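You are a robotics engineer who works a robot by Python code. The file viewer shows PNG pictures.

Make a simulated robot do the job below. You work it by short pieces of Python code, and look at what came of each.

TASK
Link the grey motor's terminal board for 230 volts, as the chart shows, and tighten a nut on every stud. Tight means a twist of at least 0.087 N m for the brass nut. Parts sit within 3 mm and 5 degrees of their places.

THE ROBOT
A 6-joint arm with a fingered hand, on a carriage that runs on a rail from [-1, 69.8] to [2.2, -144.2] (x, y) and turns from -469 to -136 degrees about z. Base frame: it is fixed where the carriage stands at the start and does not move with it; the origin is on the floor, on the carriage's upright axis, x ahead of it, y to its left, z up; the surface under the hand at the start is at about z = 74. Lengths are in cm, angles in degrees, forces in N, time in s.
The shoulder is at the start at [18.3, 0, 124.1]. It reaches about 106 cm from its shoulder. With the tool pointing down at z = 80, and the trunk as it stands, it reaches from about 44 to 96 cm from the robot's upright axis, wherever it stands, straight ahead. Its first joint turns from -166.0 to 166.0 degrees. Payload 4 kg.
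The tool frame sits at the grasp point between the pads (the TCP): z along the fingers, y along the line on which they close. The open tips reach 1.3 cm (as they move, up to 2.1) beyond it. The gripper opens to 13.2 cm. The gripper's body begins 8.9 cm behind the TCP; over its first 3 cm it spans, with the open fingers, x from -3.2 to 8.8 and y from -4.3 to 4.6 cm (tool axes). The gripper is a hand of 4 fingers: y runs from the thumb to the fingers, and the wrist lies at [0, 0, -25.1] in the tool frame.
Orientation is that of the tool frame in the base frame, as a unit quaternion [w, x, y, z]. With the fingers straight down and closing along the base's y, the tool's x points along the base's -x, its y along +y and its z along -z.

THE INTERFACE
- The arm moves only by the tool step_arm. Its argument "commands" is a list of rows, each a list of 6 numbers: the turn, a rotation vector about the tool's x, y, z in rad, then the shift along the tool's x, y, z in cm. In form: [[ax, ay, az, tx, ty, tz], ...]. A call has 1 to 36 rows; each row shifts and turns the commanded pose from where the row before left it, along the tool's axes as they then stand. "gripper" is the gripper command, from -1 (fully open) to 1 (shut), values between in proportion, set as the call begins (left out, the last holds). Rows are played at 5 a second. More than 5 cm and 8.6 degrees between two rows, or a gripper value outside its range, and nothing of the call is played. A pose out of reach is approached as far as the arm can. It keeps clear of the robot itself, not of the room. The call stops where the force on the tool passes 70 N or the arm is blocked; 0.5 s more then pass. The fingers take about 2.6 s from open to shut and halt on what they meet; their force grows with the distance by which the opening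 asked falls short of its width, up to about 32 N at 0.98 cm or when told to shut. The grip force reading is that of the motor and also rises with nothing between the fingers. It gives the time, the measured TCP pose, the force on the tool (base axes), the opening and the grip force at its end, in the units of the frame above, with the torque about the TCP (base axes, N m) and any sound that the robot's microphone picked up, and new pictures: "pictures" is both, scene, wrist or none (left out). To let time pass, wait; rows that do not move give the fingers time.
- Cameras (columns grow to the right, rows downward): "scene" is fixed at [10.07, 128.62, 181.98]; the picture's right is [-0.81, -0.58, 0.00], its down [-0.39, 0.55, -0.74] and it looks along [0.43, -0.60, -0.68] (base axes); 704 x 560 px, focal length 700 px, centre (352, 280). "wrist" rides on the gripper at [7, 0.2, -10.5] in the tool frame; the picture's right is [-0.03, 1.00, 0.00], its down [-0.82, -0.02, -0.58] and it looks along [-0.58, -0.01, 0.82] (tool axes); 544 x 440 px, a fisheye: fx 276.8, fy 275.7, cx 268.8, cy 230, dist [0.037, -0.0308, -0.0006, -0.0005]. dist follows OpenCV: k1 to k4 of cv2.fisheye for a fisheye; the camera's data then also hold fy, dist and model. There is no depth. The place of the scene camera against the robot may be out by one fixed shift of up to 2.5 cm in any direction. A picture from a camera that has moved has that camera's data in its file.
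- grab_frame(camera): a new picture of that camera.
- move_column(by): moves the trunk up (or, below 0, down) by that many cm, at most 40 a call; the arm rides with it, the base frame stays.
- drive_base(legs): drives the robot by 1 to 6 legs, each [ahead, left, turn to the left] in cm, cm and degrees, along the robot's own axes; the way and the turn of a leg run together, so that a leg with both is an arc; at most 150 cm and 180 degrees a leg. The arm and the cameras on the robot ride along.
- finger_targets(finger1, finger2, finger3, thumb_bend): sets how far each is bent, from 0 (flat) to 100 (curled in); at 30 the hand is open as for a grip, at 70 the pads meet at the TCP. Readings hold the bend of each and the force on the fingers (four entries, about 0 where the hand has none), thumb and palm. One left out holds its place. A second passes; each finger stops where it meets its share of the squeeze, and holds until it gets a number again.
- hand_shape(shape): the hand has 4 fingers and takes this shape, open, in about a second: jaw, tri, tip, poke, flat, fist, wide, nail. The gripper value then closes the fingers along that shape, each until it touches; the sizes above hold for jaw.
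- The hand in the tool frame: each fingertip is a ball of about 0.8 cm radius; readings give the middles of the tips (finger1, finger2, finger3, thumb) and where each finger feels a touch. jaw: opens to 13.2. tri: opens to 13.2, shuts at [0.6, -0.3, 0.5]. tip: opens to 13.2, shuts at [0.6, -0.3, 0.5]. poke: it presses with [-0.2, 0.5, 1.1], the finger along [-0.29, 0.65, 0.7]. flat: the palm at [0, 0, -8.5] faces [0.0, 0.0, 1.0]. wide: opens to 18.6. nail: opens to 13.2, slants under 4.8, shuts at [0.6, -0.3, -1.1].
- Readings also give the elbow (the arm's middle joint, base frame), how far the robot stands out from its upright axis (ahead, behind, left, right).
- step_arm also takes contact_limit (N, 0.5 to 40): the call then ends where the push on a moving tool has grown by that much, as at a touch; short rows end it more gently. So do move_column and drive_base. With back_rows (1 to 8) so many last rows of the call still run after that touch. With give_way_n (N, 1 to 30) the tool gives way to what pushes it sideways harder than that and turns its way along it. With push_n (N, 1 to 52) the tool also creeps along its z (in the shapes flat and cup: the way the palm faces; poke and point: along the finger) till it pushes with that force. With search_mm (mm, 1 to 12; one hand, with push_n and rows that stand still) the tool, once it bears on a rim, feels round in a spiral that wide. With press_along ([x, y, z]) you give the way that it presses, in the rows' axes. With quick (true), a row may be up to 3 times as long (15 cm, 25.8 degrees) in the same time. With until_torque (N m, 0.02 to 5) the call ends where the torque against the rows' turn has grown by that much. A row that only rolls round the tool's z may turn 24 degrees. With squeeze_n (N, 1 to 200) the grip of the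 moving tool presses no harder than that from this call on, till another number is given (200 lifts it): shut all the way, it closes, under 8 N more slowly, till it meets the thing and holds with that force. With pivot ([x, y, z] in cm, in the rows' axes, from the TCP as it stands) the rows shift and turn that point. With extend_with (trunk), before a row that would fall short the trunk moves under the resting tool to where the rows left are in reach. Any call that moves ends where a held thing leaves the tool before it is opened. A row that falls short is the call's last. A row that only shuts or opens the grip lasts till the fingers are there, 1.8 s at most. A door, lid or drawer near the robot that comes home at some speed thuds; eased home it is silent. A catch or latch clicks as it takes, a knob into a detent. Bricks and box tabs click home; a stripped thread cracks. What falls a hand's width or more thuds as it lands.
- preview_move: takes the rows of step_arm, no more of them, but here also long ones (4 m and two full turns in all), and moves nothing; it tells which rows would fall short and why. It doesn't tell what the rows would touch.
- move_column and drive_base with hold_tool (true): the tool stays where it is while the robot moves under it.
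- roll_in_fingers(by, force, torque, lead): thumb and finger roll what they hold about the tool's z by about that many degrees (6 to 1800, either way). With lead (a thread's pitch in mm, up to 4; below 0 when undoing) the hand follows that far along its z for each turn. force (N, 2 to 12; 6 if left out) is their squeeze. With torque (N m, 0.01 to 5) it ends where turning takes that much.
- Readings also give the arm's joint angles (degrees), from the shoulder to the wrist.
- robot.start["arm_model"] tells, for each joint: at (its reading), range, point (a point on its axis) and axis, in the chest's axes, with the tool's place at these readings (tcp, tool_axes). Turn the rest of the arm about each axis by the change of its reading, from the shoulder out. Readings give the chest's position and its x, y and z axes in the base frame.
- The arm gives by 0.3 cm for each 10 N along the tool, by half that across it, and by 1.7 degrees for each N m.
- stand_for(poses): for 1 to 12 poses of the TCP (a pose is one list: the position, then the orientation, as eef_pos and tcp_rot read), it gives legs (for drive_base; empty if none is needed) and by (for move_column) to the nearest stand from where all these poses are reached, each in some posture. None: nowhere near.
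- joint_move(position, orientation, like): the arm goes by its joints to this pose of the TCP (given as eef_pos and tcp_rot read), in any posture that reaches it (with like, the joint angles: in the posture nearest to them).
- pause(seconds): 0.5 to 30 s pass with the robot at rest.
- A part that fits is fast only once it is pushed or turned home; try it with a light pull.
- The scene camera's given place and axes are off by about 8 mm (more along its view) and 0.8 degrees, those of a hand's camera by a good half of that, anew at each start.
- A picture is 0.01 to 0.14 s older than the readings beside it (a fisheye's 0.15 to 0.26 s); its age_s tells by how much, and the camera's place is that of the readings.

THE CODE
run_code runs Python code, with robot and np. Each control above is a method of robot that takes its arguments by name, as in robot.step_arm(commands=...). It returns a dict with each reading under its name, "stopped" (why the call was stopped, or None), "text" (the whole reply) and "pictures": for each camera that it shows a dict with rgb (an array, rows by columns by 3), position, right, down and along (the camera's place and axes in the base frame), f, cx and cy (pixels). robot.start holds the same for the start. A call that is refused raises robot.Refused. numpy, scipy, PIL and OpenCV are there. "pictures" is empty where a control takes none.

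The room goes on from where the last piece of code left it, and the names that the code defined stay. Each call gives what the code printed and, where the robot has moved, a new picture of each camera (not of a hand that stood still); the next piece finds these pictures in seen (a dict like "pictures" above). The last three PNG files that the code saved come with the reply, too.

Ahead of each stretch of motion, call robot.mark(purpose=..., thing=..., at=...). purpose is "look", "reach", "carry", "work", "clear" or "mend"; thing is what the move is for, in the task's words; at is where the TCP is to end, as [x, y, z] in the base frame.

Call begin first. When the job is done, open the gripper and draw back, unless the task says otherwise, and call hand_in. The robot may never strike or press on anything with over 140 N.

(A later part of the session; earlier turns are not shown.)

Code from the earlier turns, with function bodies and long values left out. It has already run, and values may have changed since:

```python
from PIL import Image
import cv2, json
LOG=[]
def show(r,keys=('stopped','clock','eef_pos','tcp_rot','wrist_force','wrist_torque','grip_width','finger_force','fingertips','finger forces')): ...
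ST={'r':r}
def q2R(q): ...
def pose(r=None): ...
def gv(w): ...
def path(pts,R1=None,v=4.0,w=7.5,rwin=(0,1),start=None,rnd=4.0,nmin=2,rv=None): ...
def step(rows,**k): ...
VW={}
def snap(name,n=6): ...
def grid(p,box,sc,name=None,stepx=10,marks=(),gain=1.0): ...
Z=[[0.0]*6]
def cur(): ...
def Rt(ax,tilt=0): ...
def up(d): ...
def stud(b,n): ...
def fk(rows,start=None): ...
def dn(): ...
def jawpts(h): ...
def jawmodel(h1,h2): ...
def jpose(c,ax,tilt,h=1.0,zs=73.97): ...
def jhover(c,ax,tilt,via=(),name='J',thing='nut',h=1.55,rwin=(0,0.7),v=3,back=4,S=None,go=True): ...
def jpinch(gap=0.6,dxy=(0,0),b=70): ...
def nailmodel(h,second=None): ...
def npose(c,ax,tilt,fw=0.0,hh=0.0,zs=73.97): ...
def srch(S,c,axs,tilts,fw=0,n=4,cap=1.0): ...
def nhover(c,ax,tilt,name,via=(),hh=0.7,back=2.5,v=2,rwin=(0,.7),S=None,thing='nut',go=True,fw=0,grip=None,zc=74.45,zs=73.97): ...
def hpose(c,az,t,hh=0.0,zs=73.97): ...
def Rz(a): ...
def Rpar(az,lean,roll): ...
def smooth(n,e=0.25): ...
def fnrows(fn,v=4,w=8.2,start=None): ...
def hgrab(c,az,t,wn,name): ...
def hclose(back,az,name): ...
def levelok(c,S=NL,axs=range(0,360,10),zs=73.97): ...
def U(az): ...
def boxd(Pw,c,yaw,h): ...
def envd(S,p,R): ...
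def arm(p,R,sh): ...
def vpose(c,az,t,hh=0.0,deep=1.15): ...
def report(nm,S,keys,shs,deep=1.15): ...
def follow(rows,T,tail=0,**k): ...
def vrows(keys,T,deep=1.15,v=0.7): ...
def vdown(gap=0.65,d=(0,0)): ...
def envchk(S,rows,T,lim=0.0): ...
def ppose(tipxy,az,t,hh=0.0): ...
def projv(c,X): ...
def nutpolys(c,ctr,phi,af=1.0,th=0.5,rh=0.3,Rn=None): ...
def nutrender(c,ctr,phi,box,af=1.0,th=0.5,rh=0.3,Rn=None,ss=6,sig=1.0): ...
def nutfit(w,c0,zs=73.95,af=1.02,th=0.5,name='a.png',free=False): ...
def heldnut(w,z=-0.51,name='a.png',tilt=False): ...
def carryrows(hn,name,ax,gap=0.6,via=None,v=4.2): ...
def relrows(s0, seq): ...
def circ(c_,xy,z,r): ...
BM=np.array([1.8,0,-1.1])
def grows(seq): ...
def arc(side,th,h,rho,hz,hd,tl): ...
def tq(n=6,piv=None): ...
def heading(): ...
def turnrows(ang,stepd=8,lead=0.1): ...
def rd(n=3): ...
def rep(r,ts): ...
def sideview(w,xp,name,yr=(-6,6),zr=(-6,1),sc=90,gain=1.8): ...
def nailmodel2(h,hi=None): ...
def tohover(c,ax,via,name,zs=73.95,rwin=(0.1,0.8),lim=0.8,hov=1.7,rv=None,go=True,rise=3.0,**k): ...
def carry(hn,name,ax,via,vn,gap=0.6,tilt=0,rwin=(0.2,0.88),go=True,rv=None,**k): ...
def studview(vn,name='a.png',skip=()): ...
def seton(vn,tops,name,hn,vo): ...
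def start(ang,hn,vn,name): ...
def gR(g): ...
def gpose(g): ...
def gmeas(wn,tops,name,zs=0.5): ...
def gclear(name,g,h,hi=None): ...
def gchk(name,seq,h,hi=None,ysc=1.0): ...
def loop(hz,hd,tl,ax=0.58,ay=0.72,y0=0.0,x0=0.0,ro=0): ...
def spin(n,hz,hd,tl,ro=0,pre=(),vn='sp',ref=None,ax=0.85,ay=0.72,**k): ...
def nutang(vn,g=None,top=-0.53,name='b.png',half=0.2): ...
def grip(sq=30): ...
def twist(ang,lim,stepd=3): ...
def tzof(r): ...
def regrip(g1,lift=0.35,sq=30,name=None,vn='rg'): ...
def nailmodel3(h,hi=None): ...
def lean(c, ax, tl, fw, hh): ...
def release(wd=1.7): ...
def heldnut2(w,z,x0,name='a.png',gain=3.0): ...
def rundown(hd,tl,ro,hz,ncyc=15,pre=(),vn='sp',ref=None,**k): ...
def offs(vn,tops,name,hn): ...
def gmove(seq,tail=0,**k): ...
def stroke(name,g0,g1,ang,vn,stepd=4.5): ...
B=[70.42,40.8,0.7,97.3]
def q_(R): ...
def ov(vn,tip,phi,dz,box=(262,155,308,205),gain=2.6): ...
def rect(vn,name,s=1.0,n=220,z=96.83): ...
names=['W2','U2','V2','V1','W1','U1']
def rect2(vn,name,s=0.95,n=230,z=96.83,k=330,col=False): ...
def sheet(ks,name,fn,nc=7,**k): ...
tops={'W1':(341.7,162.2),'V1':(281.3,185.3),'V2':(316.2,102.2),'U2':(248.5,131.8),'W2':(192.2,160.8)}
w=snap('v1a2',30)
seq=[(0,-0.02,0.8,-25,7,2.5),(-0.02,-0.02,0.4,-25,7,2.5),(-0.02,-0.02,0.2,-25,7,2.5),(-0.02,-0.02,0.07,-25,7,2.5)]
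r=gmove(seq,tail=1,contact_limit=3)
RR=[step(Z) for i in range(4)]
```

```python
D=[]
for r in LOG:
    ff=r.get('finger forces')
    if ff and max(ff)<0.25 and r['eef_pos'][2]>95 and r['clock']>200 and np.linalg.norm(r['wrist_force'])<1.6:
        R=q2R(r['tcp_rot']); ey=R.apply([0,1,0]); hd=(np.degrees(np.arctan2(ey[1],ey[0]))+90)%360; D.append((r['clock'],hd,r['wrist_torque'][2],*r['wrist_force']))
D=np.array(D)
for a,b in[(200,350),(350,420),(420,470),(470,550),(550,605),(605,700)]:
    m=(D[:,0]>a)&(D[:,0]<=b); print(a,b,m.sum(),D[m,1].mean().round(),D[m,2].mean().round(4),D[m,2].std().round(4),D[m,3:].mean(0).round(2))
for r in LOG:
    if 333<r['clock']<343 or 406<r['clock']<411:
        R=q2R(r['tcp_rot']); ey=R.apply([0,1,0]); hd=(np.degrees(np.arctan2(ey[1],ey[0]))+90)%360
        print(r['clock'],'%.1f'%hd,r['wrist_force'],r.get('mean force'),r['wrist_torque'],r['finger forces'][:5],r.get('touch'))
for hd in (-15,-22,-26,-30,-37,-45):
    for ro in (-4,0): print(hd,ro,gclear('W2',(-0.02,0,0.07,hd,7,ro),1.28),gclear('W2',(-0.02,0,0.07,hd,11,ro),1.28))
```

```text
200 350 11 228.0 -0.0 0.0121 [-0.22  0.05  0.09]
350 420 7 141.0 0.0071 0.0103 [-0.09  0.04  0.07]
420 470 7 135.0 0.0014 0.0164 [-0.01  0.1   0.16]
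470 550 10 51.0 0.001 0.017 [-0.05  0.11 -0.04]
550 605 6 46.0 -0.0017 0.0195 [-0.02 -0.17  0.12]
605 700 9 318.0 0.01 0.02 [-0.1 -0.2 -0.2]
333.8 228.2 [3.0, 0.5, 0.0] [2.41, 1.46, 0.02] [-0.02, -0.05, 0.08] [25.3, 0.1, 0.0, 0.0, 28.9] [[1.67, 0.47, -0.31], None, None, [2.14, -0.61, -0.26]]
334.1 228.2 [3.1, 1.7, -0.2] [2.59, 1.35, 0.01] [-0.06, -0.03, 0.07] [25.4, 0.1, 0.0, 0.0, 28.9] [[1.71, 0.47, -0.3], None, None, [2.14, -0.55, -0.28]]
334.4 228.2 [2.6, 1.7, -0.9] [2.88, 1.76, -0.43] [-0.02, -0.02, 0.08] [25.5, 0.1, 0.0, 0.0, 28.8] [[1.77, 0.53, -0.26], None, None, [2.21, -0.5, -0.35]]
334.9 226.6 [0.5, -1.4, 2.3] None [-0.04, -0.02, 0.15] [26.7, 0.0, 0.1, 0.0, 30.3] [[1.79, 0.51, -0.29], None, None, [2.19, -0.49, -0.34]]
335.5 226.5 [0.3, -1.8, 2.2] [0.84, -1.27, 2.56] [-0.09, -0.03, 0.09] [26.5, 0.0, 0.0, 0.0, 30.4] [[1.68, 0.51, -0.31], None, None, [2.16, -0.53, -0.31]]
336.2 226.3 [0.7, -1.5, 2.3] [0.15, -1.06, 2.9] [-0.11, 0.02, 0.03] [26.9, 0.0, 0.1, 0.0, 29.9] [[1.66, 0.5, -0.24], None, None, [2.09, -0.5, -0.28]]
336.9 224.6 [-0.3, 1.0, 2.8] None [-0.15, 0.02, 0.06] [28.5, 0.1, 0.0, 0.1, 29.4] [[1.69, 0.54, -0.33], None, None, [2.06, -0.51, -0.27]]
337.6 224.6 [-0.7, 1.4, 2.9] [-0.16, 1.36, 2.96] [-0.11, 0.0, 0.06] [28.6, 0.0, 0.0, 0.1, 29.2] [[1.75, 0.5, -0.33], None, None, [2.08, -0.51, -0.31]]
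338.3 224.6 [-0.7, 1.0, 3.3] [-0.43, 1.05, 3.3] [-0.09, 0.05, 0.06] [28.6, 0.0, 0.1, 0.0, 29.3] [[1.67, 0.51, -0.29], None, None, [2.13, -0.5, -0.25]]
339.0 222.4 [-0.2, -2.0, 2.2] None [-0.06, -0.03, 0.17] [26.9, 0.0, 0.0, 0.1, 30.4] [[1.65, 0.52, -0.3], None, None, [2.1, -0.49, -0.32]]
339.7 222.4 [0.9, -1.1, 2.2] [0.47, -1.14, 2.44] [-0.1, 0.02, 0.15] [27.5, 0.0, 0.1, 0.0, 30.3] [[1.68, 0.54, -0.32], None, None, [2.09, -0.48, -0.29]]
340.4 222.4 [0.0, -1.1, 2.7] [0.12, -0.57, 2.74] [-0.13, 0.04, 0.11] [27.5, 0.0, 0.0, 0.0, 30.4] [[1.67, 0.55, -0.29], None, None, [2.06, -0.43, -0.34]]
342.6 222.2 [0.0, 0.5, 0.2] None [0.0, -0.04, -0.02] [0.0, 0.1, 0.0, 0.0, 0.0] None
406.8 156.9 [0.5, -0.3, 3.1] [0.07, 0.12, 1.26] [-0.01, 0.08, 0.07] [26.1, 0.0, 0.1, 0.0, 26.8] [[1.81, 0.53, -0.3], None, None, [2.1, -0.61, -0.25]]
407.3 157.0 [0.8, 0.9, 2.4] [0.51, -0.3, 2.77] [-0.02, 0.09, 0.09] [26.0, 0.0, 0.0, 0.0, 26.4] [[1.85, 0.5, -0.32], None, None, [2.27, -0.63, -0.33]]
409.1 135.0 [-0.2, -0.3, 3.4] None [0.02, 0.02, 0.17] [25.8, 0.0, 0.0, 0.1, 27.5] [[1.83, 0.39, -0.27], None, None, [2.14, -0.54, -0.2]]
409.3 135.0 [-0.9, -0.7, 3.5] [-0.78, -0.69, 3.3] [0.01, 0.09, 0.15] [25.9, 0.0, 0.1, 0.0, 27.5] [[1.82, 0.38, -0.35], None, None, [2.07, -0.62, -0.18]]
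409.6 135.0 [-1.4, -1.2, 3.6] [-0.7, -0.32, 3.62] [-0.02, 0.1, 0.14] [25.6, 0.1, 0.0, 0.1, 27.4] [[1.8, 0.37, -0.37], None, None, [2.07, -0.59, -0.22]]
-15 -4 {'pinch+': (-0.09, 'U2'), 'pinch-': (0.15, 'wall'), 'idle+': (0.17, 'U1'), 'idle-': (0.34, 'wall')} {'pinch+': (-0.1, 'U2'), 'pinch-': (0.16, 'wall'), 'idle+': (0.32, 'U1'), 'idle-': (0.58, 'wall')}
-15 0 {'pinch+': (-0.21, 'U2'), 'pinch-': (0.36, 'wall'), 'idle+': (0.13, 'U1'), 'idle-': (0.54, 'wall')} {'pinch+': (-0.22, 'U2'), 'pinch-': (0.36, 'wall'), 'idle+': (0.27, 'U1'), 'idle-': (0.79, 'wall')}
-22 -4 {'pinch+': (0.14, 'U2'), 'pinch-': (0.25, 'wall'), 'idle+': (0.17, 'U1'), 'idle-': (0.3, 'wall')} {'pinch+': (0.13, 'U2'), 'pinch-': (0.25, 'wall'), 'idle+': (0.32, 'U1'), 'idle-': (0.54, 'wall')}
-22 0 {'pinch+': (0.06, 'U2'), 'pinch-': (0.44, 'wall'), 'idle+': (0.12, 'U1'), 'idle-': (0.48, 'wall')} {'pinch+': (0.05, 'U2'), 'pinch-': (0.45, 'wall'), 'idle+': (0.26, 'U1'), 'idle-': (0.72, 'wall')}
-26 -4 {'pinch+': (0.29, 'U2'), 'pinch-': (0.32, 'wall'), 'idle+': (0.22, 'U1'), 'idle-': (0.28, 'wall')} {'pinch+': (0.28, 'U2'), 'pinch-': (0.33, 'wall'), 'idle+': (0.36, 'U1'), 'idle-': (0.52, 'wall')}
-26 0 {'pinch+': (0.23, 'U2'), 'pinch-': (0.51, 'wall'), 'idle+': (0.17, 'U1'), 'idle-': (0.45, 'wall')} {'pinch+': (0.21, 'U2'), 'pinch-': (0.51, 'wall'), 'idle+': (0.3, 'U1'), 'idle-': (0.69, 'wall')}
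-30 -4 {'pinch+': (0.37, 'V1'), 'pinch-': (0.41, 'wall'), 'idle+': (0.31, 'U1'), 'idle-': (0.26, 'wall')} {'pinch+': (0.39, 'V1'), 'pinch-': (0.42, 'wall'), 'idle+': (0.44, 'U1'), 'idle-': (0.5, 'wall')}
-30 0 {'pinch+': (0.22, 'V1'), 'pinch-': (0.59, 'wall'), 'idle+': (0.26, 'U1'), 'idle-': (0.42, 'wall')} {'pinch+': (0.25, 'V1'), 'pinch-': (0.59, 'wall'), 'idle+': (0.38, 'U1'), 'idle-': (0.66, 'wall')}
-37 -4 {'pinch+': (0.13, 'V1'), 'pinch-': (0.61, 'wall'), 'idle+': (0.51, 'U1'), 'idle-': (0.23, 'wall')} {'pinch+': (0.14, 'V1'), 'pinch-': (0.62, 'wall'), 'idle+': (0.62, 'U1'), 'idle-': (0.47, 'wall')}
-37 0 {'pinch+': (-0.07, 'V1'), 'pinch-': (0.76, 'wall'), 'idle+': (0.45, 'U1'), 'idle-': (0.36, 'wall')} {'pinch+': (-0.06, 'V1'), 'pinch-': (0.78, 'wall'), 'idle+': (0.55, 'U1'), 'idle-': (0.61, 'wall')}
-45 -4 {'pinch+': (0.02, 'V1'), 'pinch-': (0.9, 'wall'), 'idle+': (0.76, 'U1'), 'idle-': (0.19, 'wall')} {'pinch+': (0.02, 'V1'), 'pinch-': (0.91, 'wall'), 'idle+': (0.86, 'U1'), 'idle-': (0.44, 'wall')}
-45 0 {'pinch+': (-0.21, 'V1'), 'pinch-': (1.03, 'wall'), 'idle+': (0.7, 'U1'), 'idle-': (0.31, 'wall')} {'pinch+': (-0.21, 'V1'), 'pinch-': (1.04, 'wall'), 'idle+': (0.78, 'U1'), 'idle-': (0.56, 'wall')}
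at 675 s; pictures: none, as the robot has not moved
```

```python
robot.mark(purpose='clear',thing='nut',at=(pose()[0]+[0,0,5]).tolist())
r=step(Z+[up(0.15),up(0.45),up(0.9),up(1.5),up(2.0)],gripper=gv(1.0)); print(r['stopped'],r['wrist_force'],r['finger forces'],r['clock'],r['eef_pos']); ST['piv']=BM
w=snap('v1out',30); grid(w,(180,60,380,200),6,'b.png',20,gain=1.7)
Image.fromarray(np.vstack([np.hstack([rect2(k,n) for n in names]) for k in ('n3out','v1a2','v1out')])).save('a.png')
T=cur(); tg=np.array([58,43,115.]); rows=path([[T[0][0]-0.5,T[0][1],107],tg],Rt(-10,3),v=3.0,start=T,rnd=4); print(len(rows),[np.round(p,1).tolist() for p,_ in fk(rows,T)]); print(robot.preview_move(commands=rows)['text'])
```

```text
None [0.3, -0.5, 0.6] [0.1, 0.1, 0.0, 0.0, 0.1, 0.0] 677.5 [67.2, 41.66, 101.74]
7 [[67.1, 41.6, 102.9], [66.5, 41.7, 105.6], [65.1, 41.9, 108.2], [63.1, 42.2, 110.3], [60.9, 42.5, 112.3], [58.9, 42.9, 114.2], [58.0, 43.0, 115.0]]
every row is in reach
fingertips at the last pose, as now bent (base frame): [[59.7, 41.4, 115.9], [56.2, 42.2, 116.2], [56.6, 44.6, 116.2], [60.2, 44.1, 116.0]]
at 677 s; pictures: scene, wrist, b.png, a.png
```

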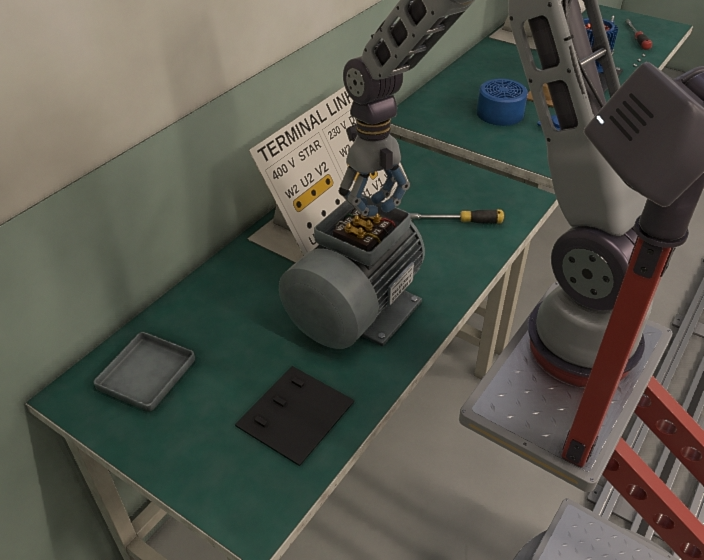

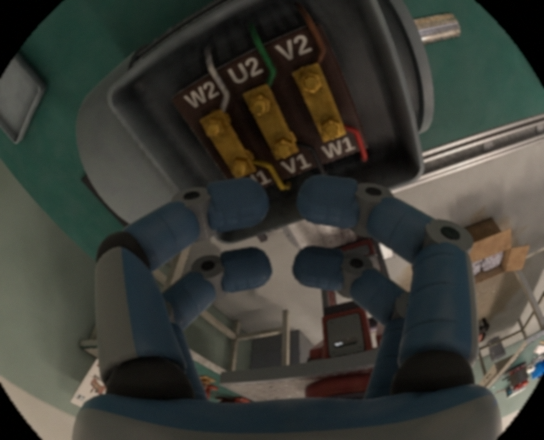

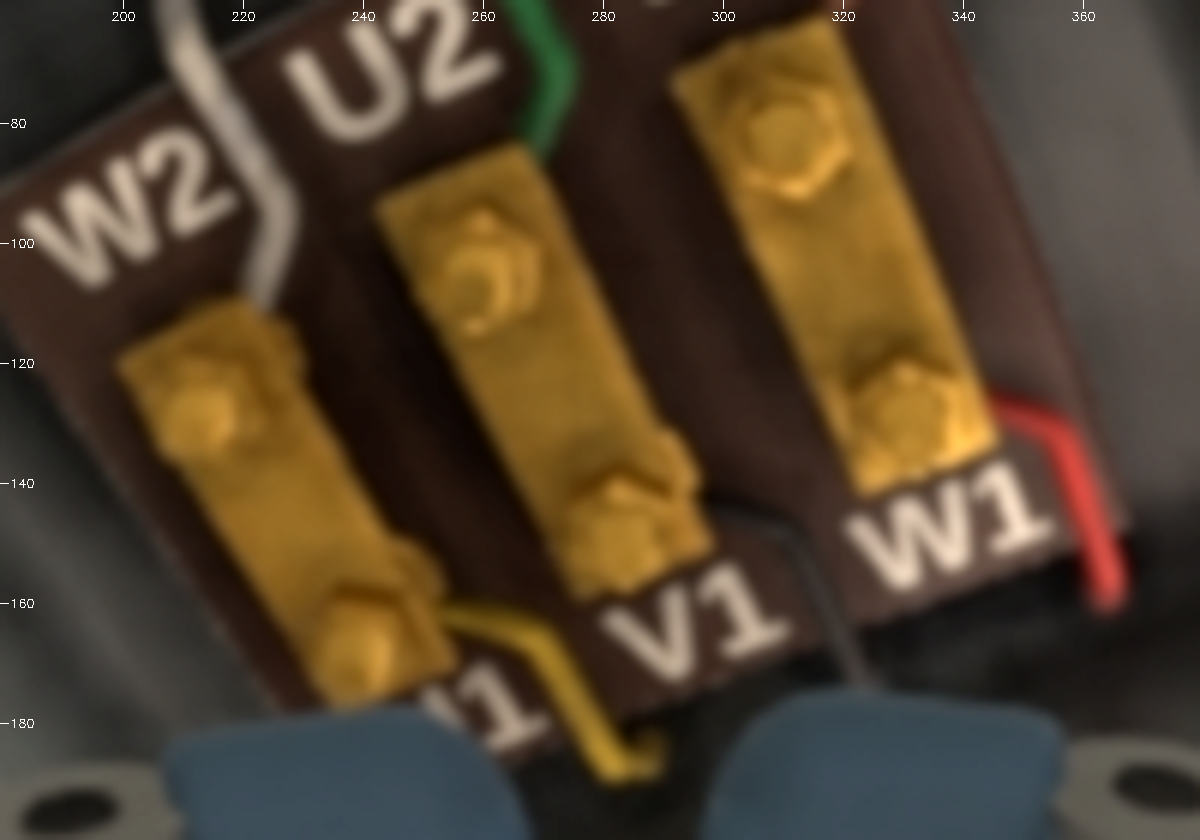

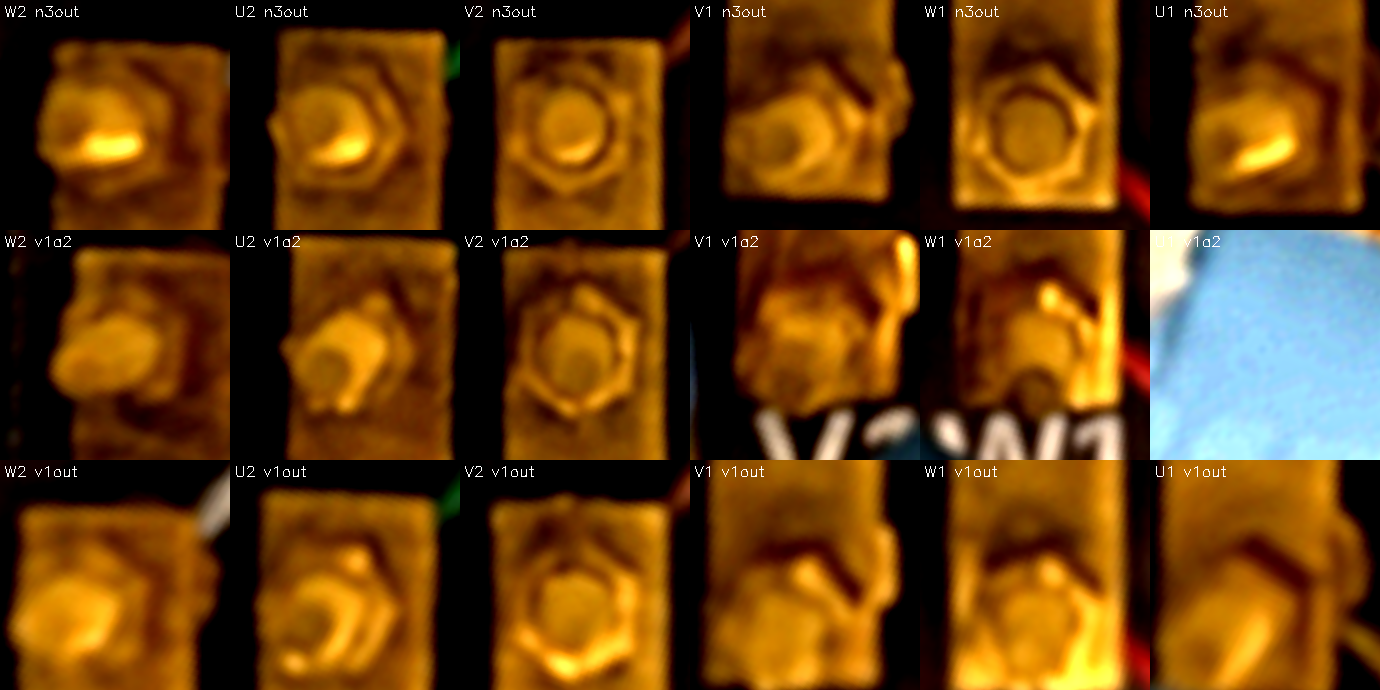

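```python
T=cur(); tg=np.array([56,43,116.]); rows=path([[T[0][0]-0.5,T[0][1],107],tg],Rt(-10,3),v=2.0,start=T,rnd=4)
robot.mark(purpose='clear',thing='terminal board',at=tg.tolist())
r=step(rows+Z*2,gripper=-1); show(r)
s0=robot.start['pictures']['scene']['rgb']; s1=robot.grab_frame(camera='scene')['pictures']['scene']['rgb']
up2=lambda a:cv2.resize(a[80:480,60:560],None,fx=1.7,fy=1.7,interpolation=cv2.INTER_CUBIC)
Image.fromarray(np.hstack([up2(s0),up2(s1)])).save('a.png')
Image.fromarray(cv2.resize(s1[85:280,240:440],None,fx=5,fy=5,interpolation=cv2.INTER_CUBIC)).save('b.png')
```

```text
stopped: None | clock: 680.3 | eef_pos: [56.15, 43.12, 115.99] | tcp_rot: [-0.003, 0.996, -0.09, -0.026] | wrist_force: [0.3, -0.2, 0.1] | wrist_torque: [-0.05, 0.02, -0.01] | grip_width: 13.2 | finger_force: 0.0 | fingertips: [[1.87, 7.38, 0.51], [-1.87, 7.42, 0.46], [-1.83, -7.4, 0.61], [1.8, -7.39, 0.48]] | finger forces: [0.0, 0.0, 0.0, 0.0, 0.0, 0.0]
at 680 s; pictures: scene, wrist, a.png, b.png
```

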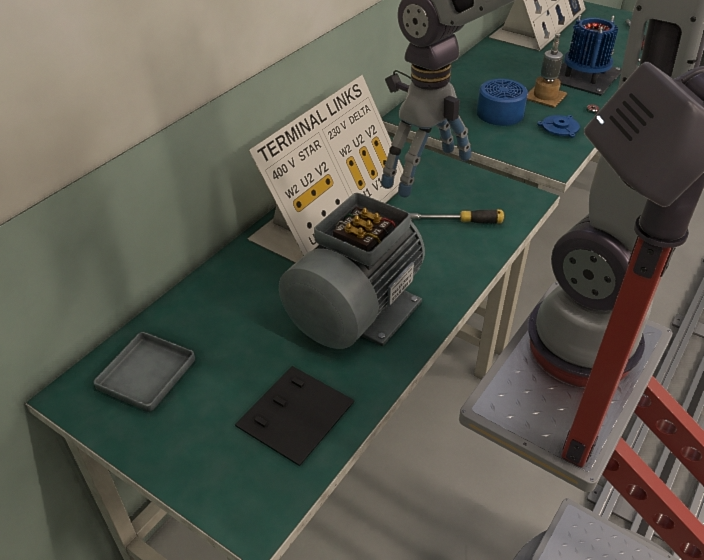

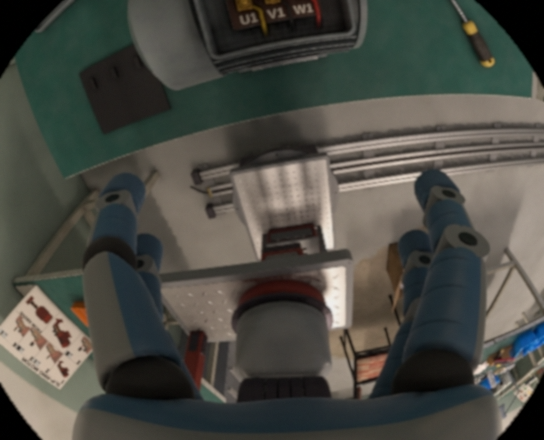

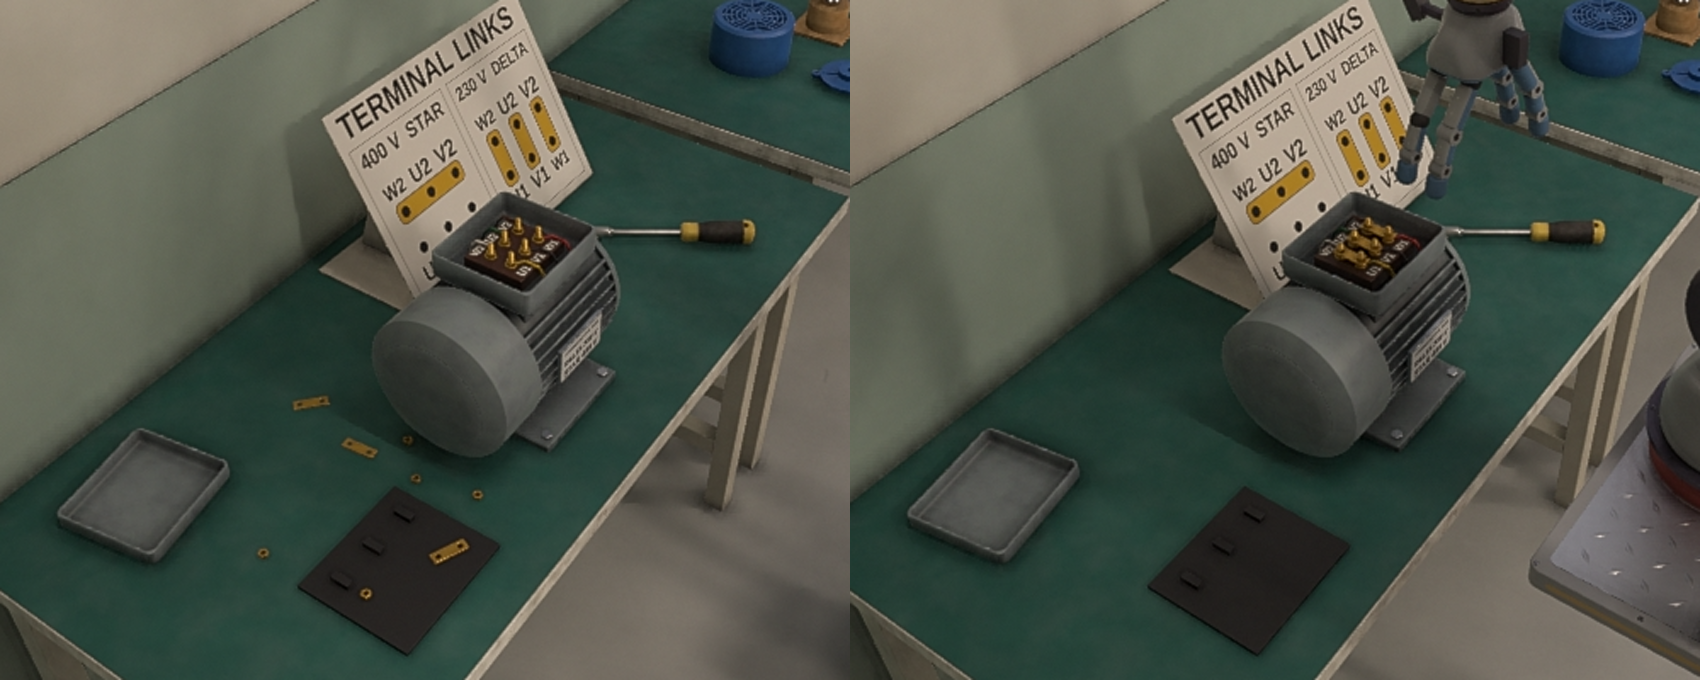

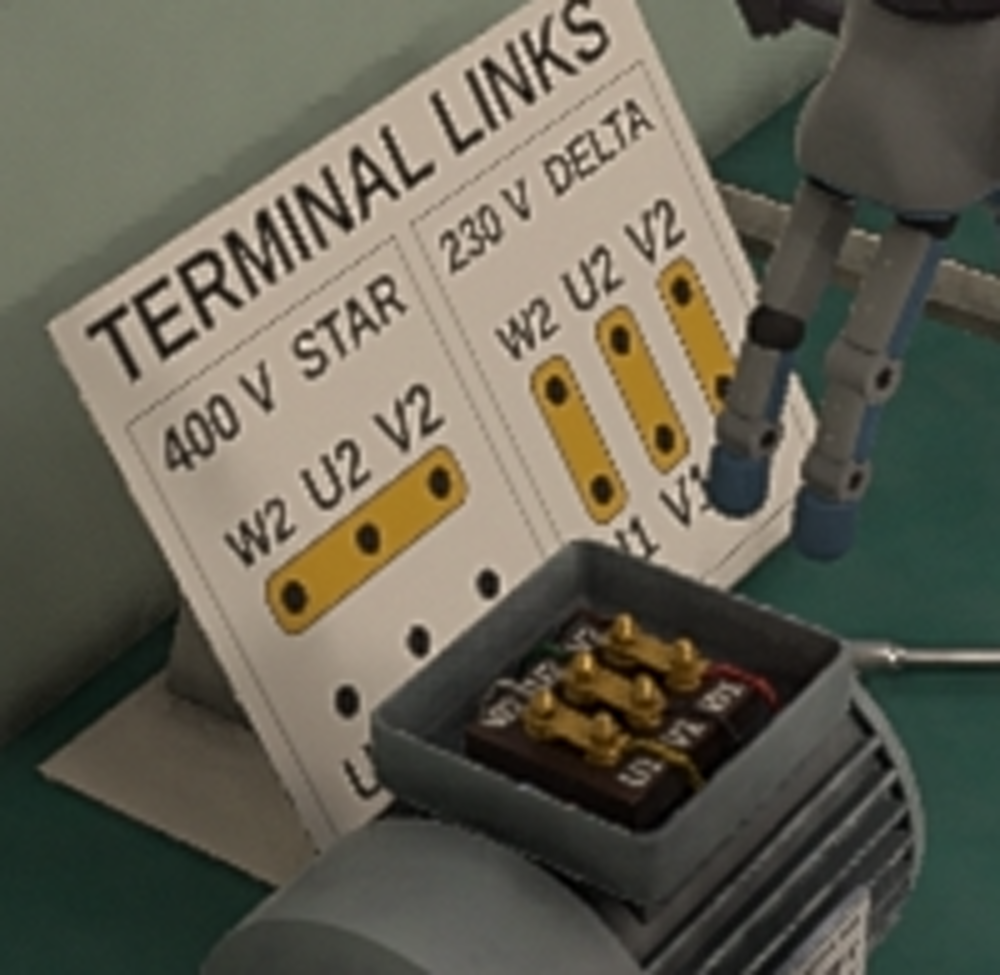

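Request:
hand_in()

```text
Handed in.
```

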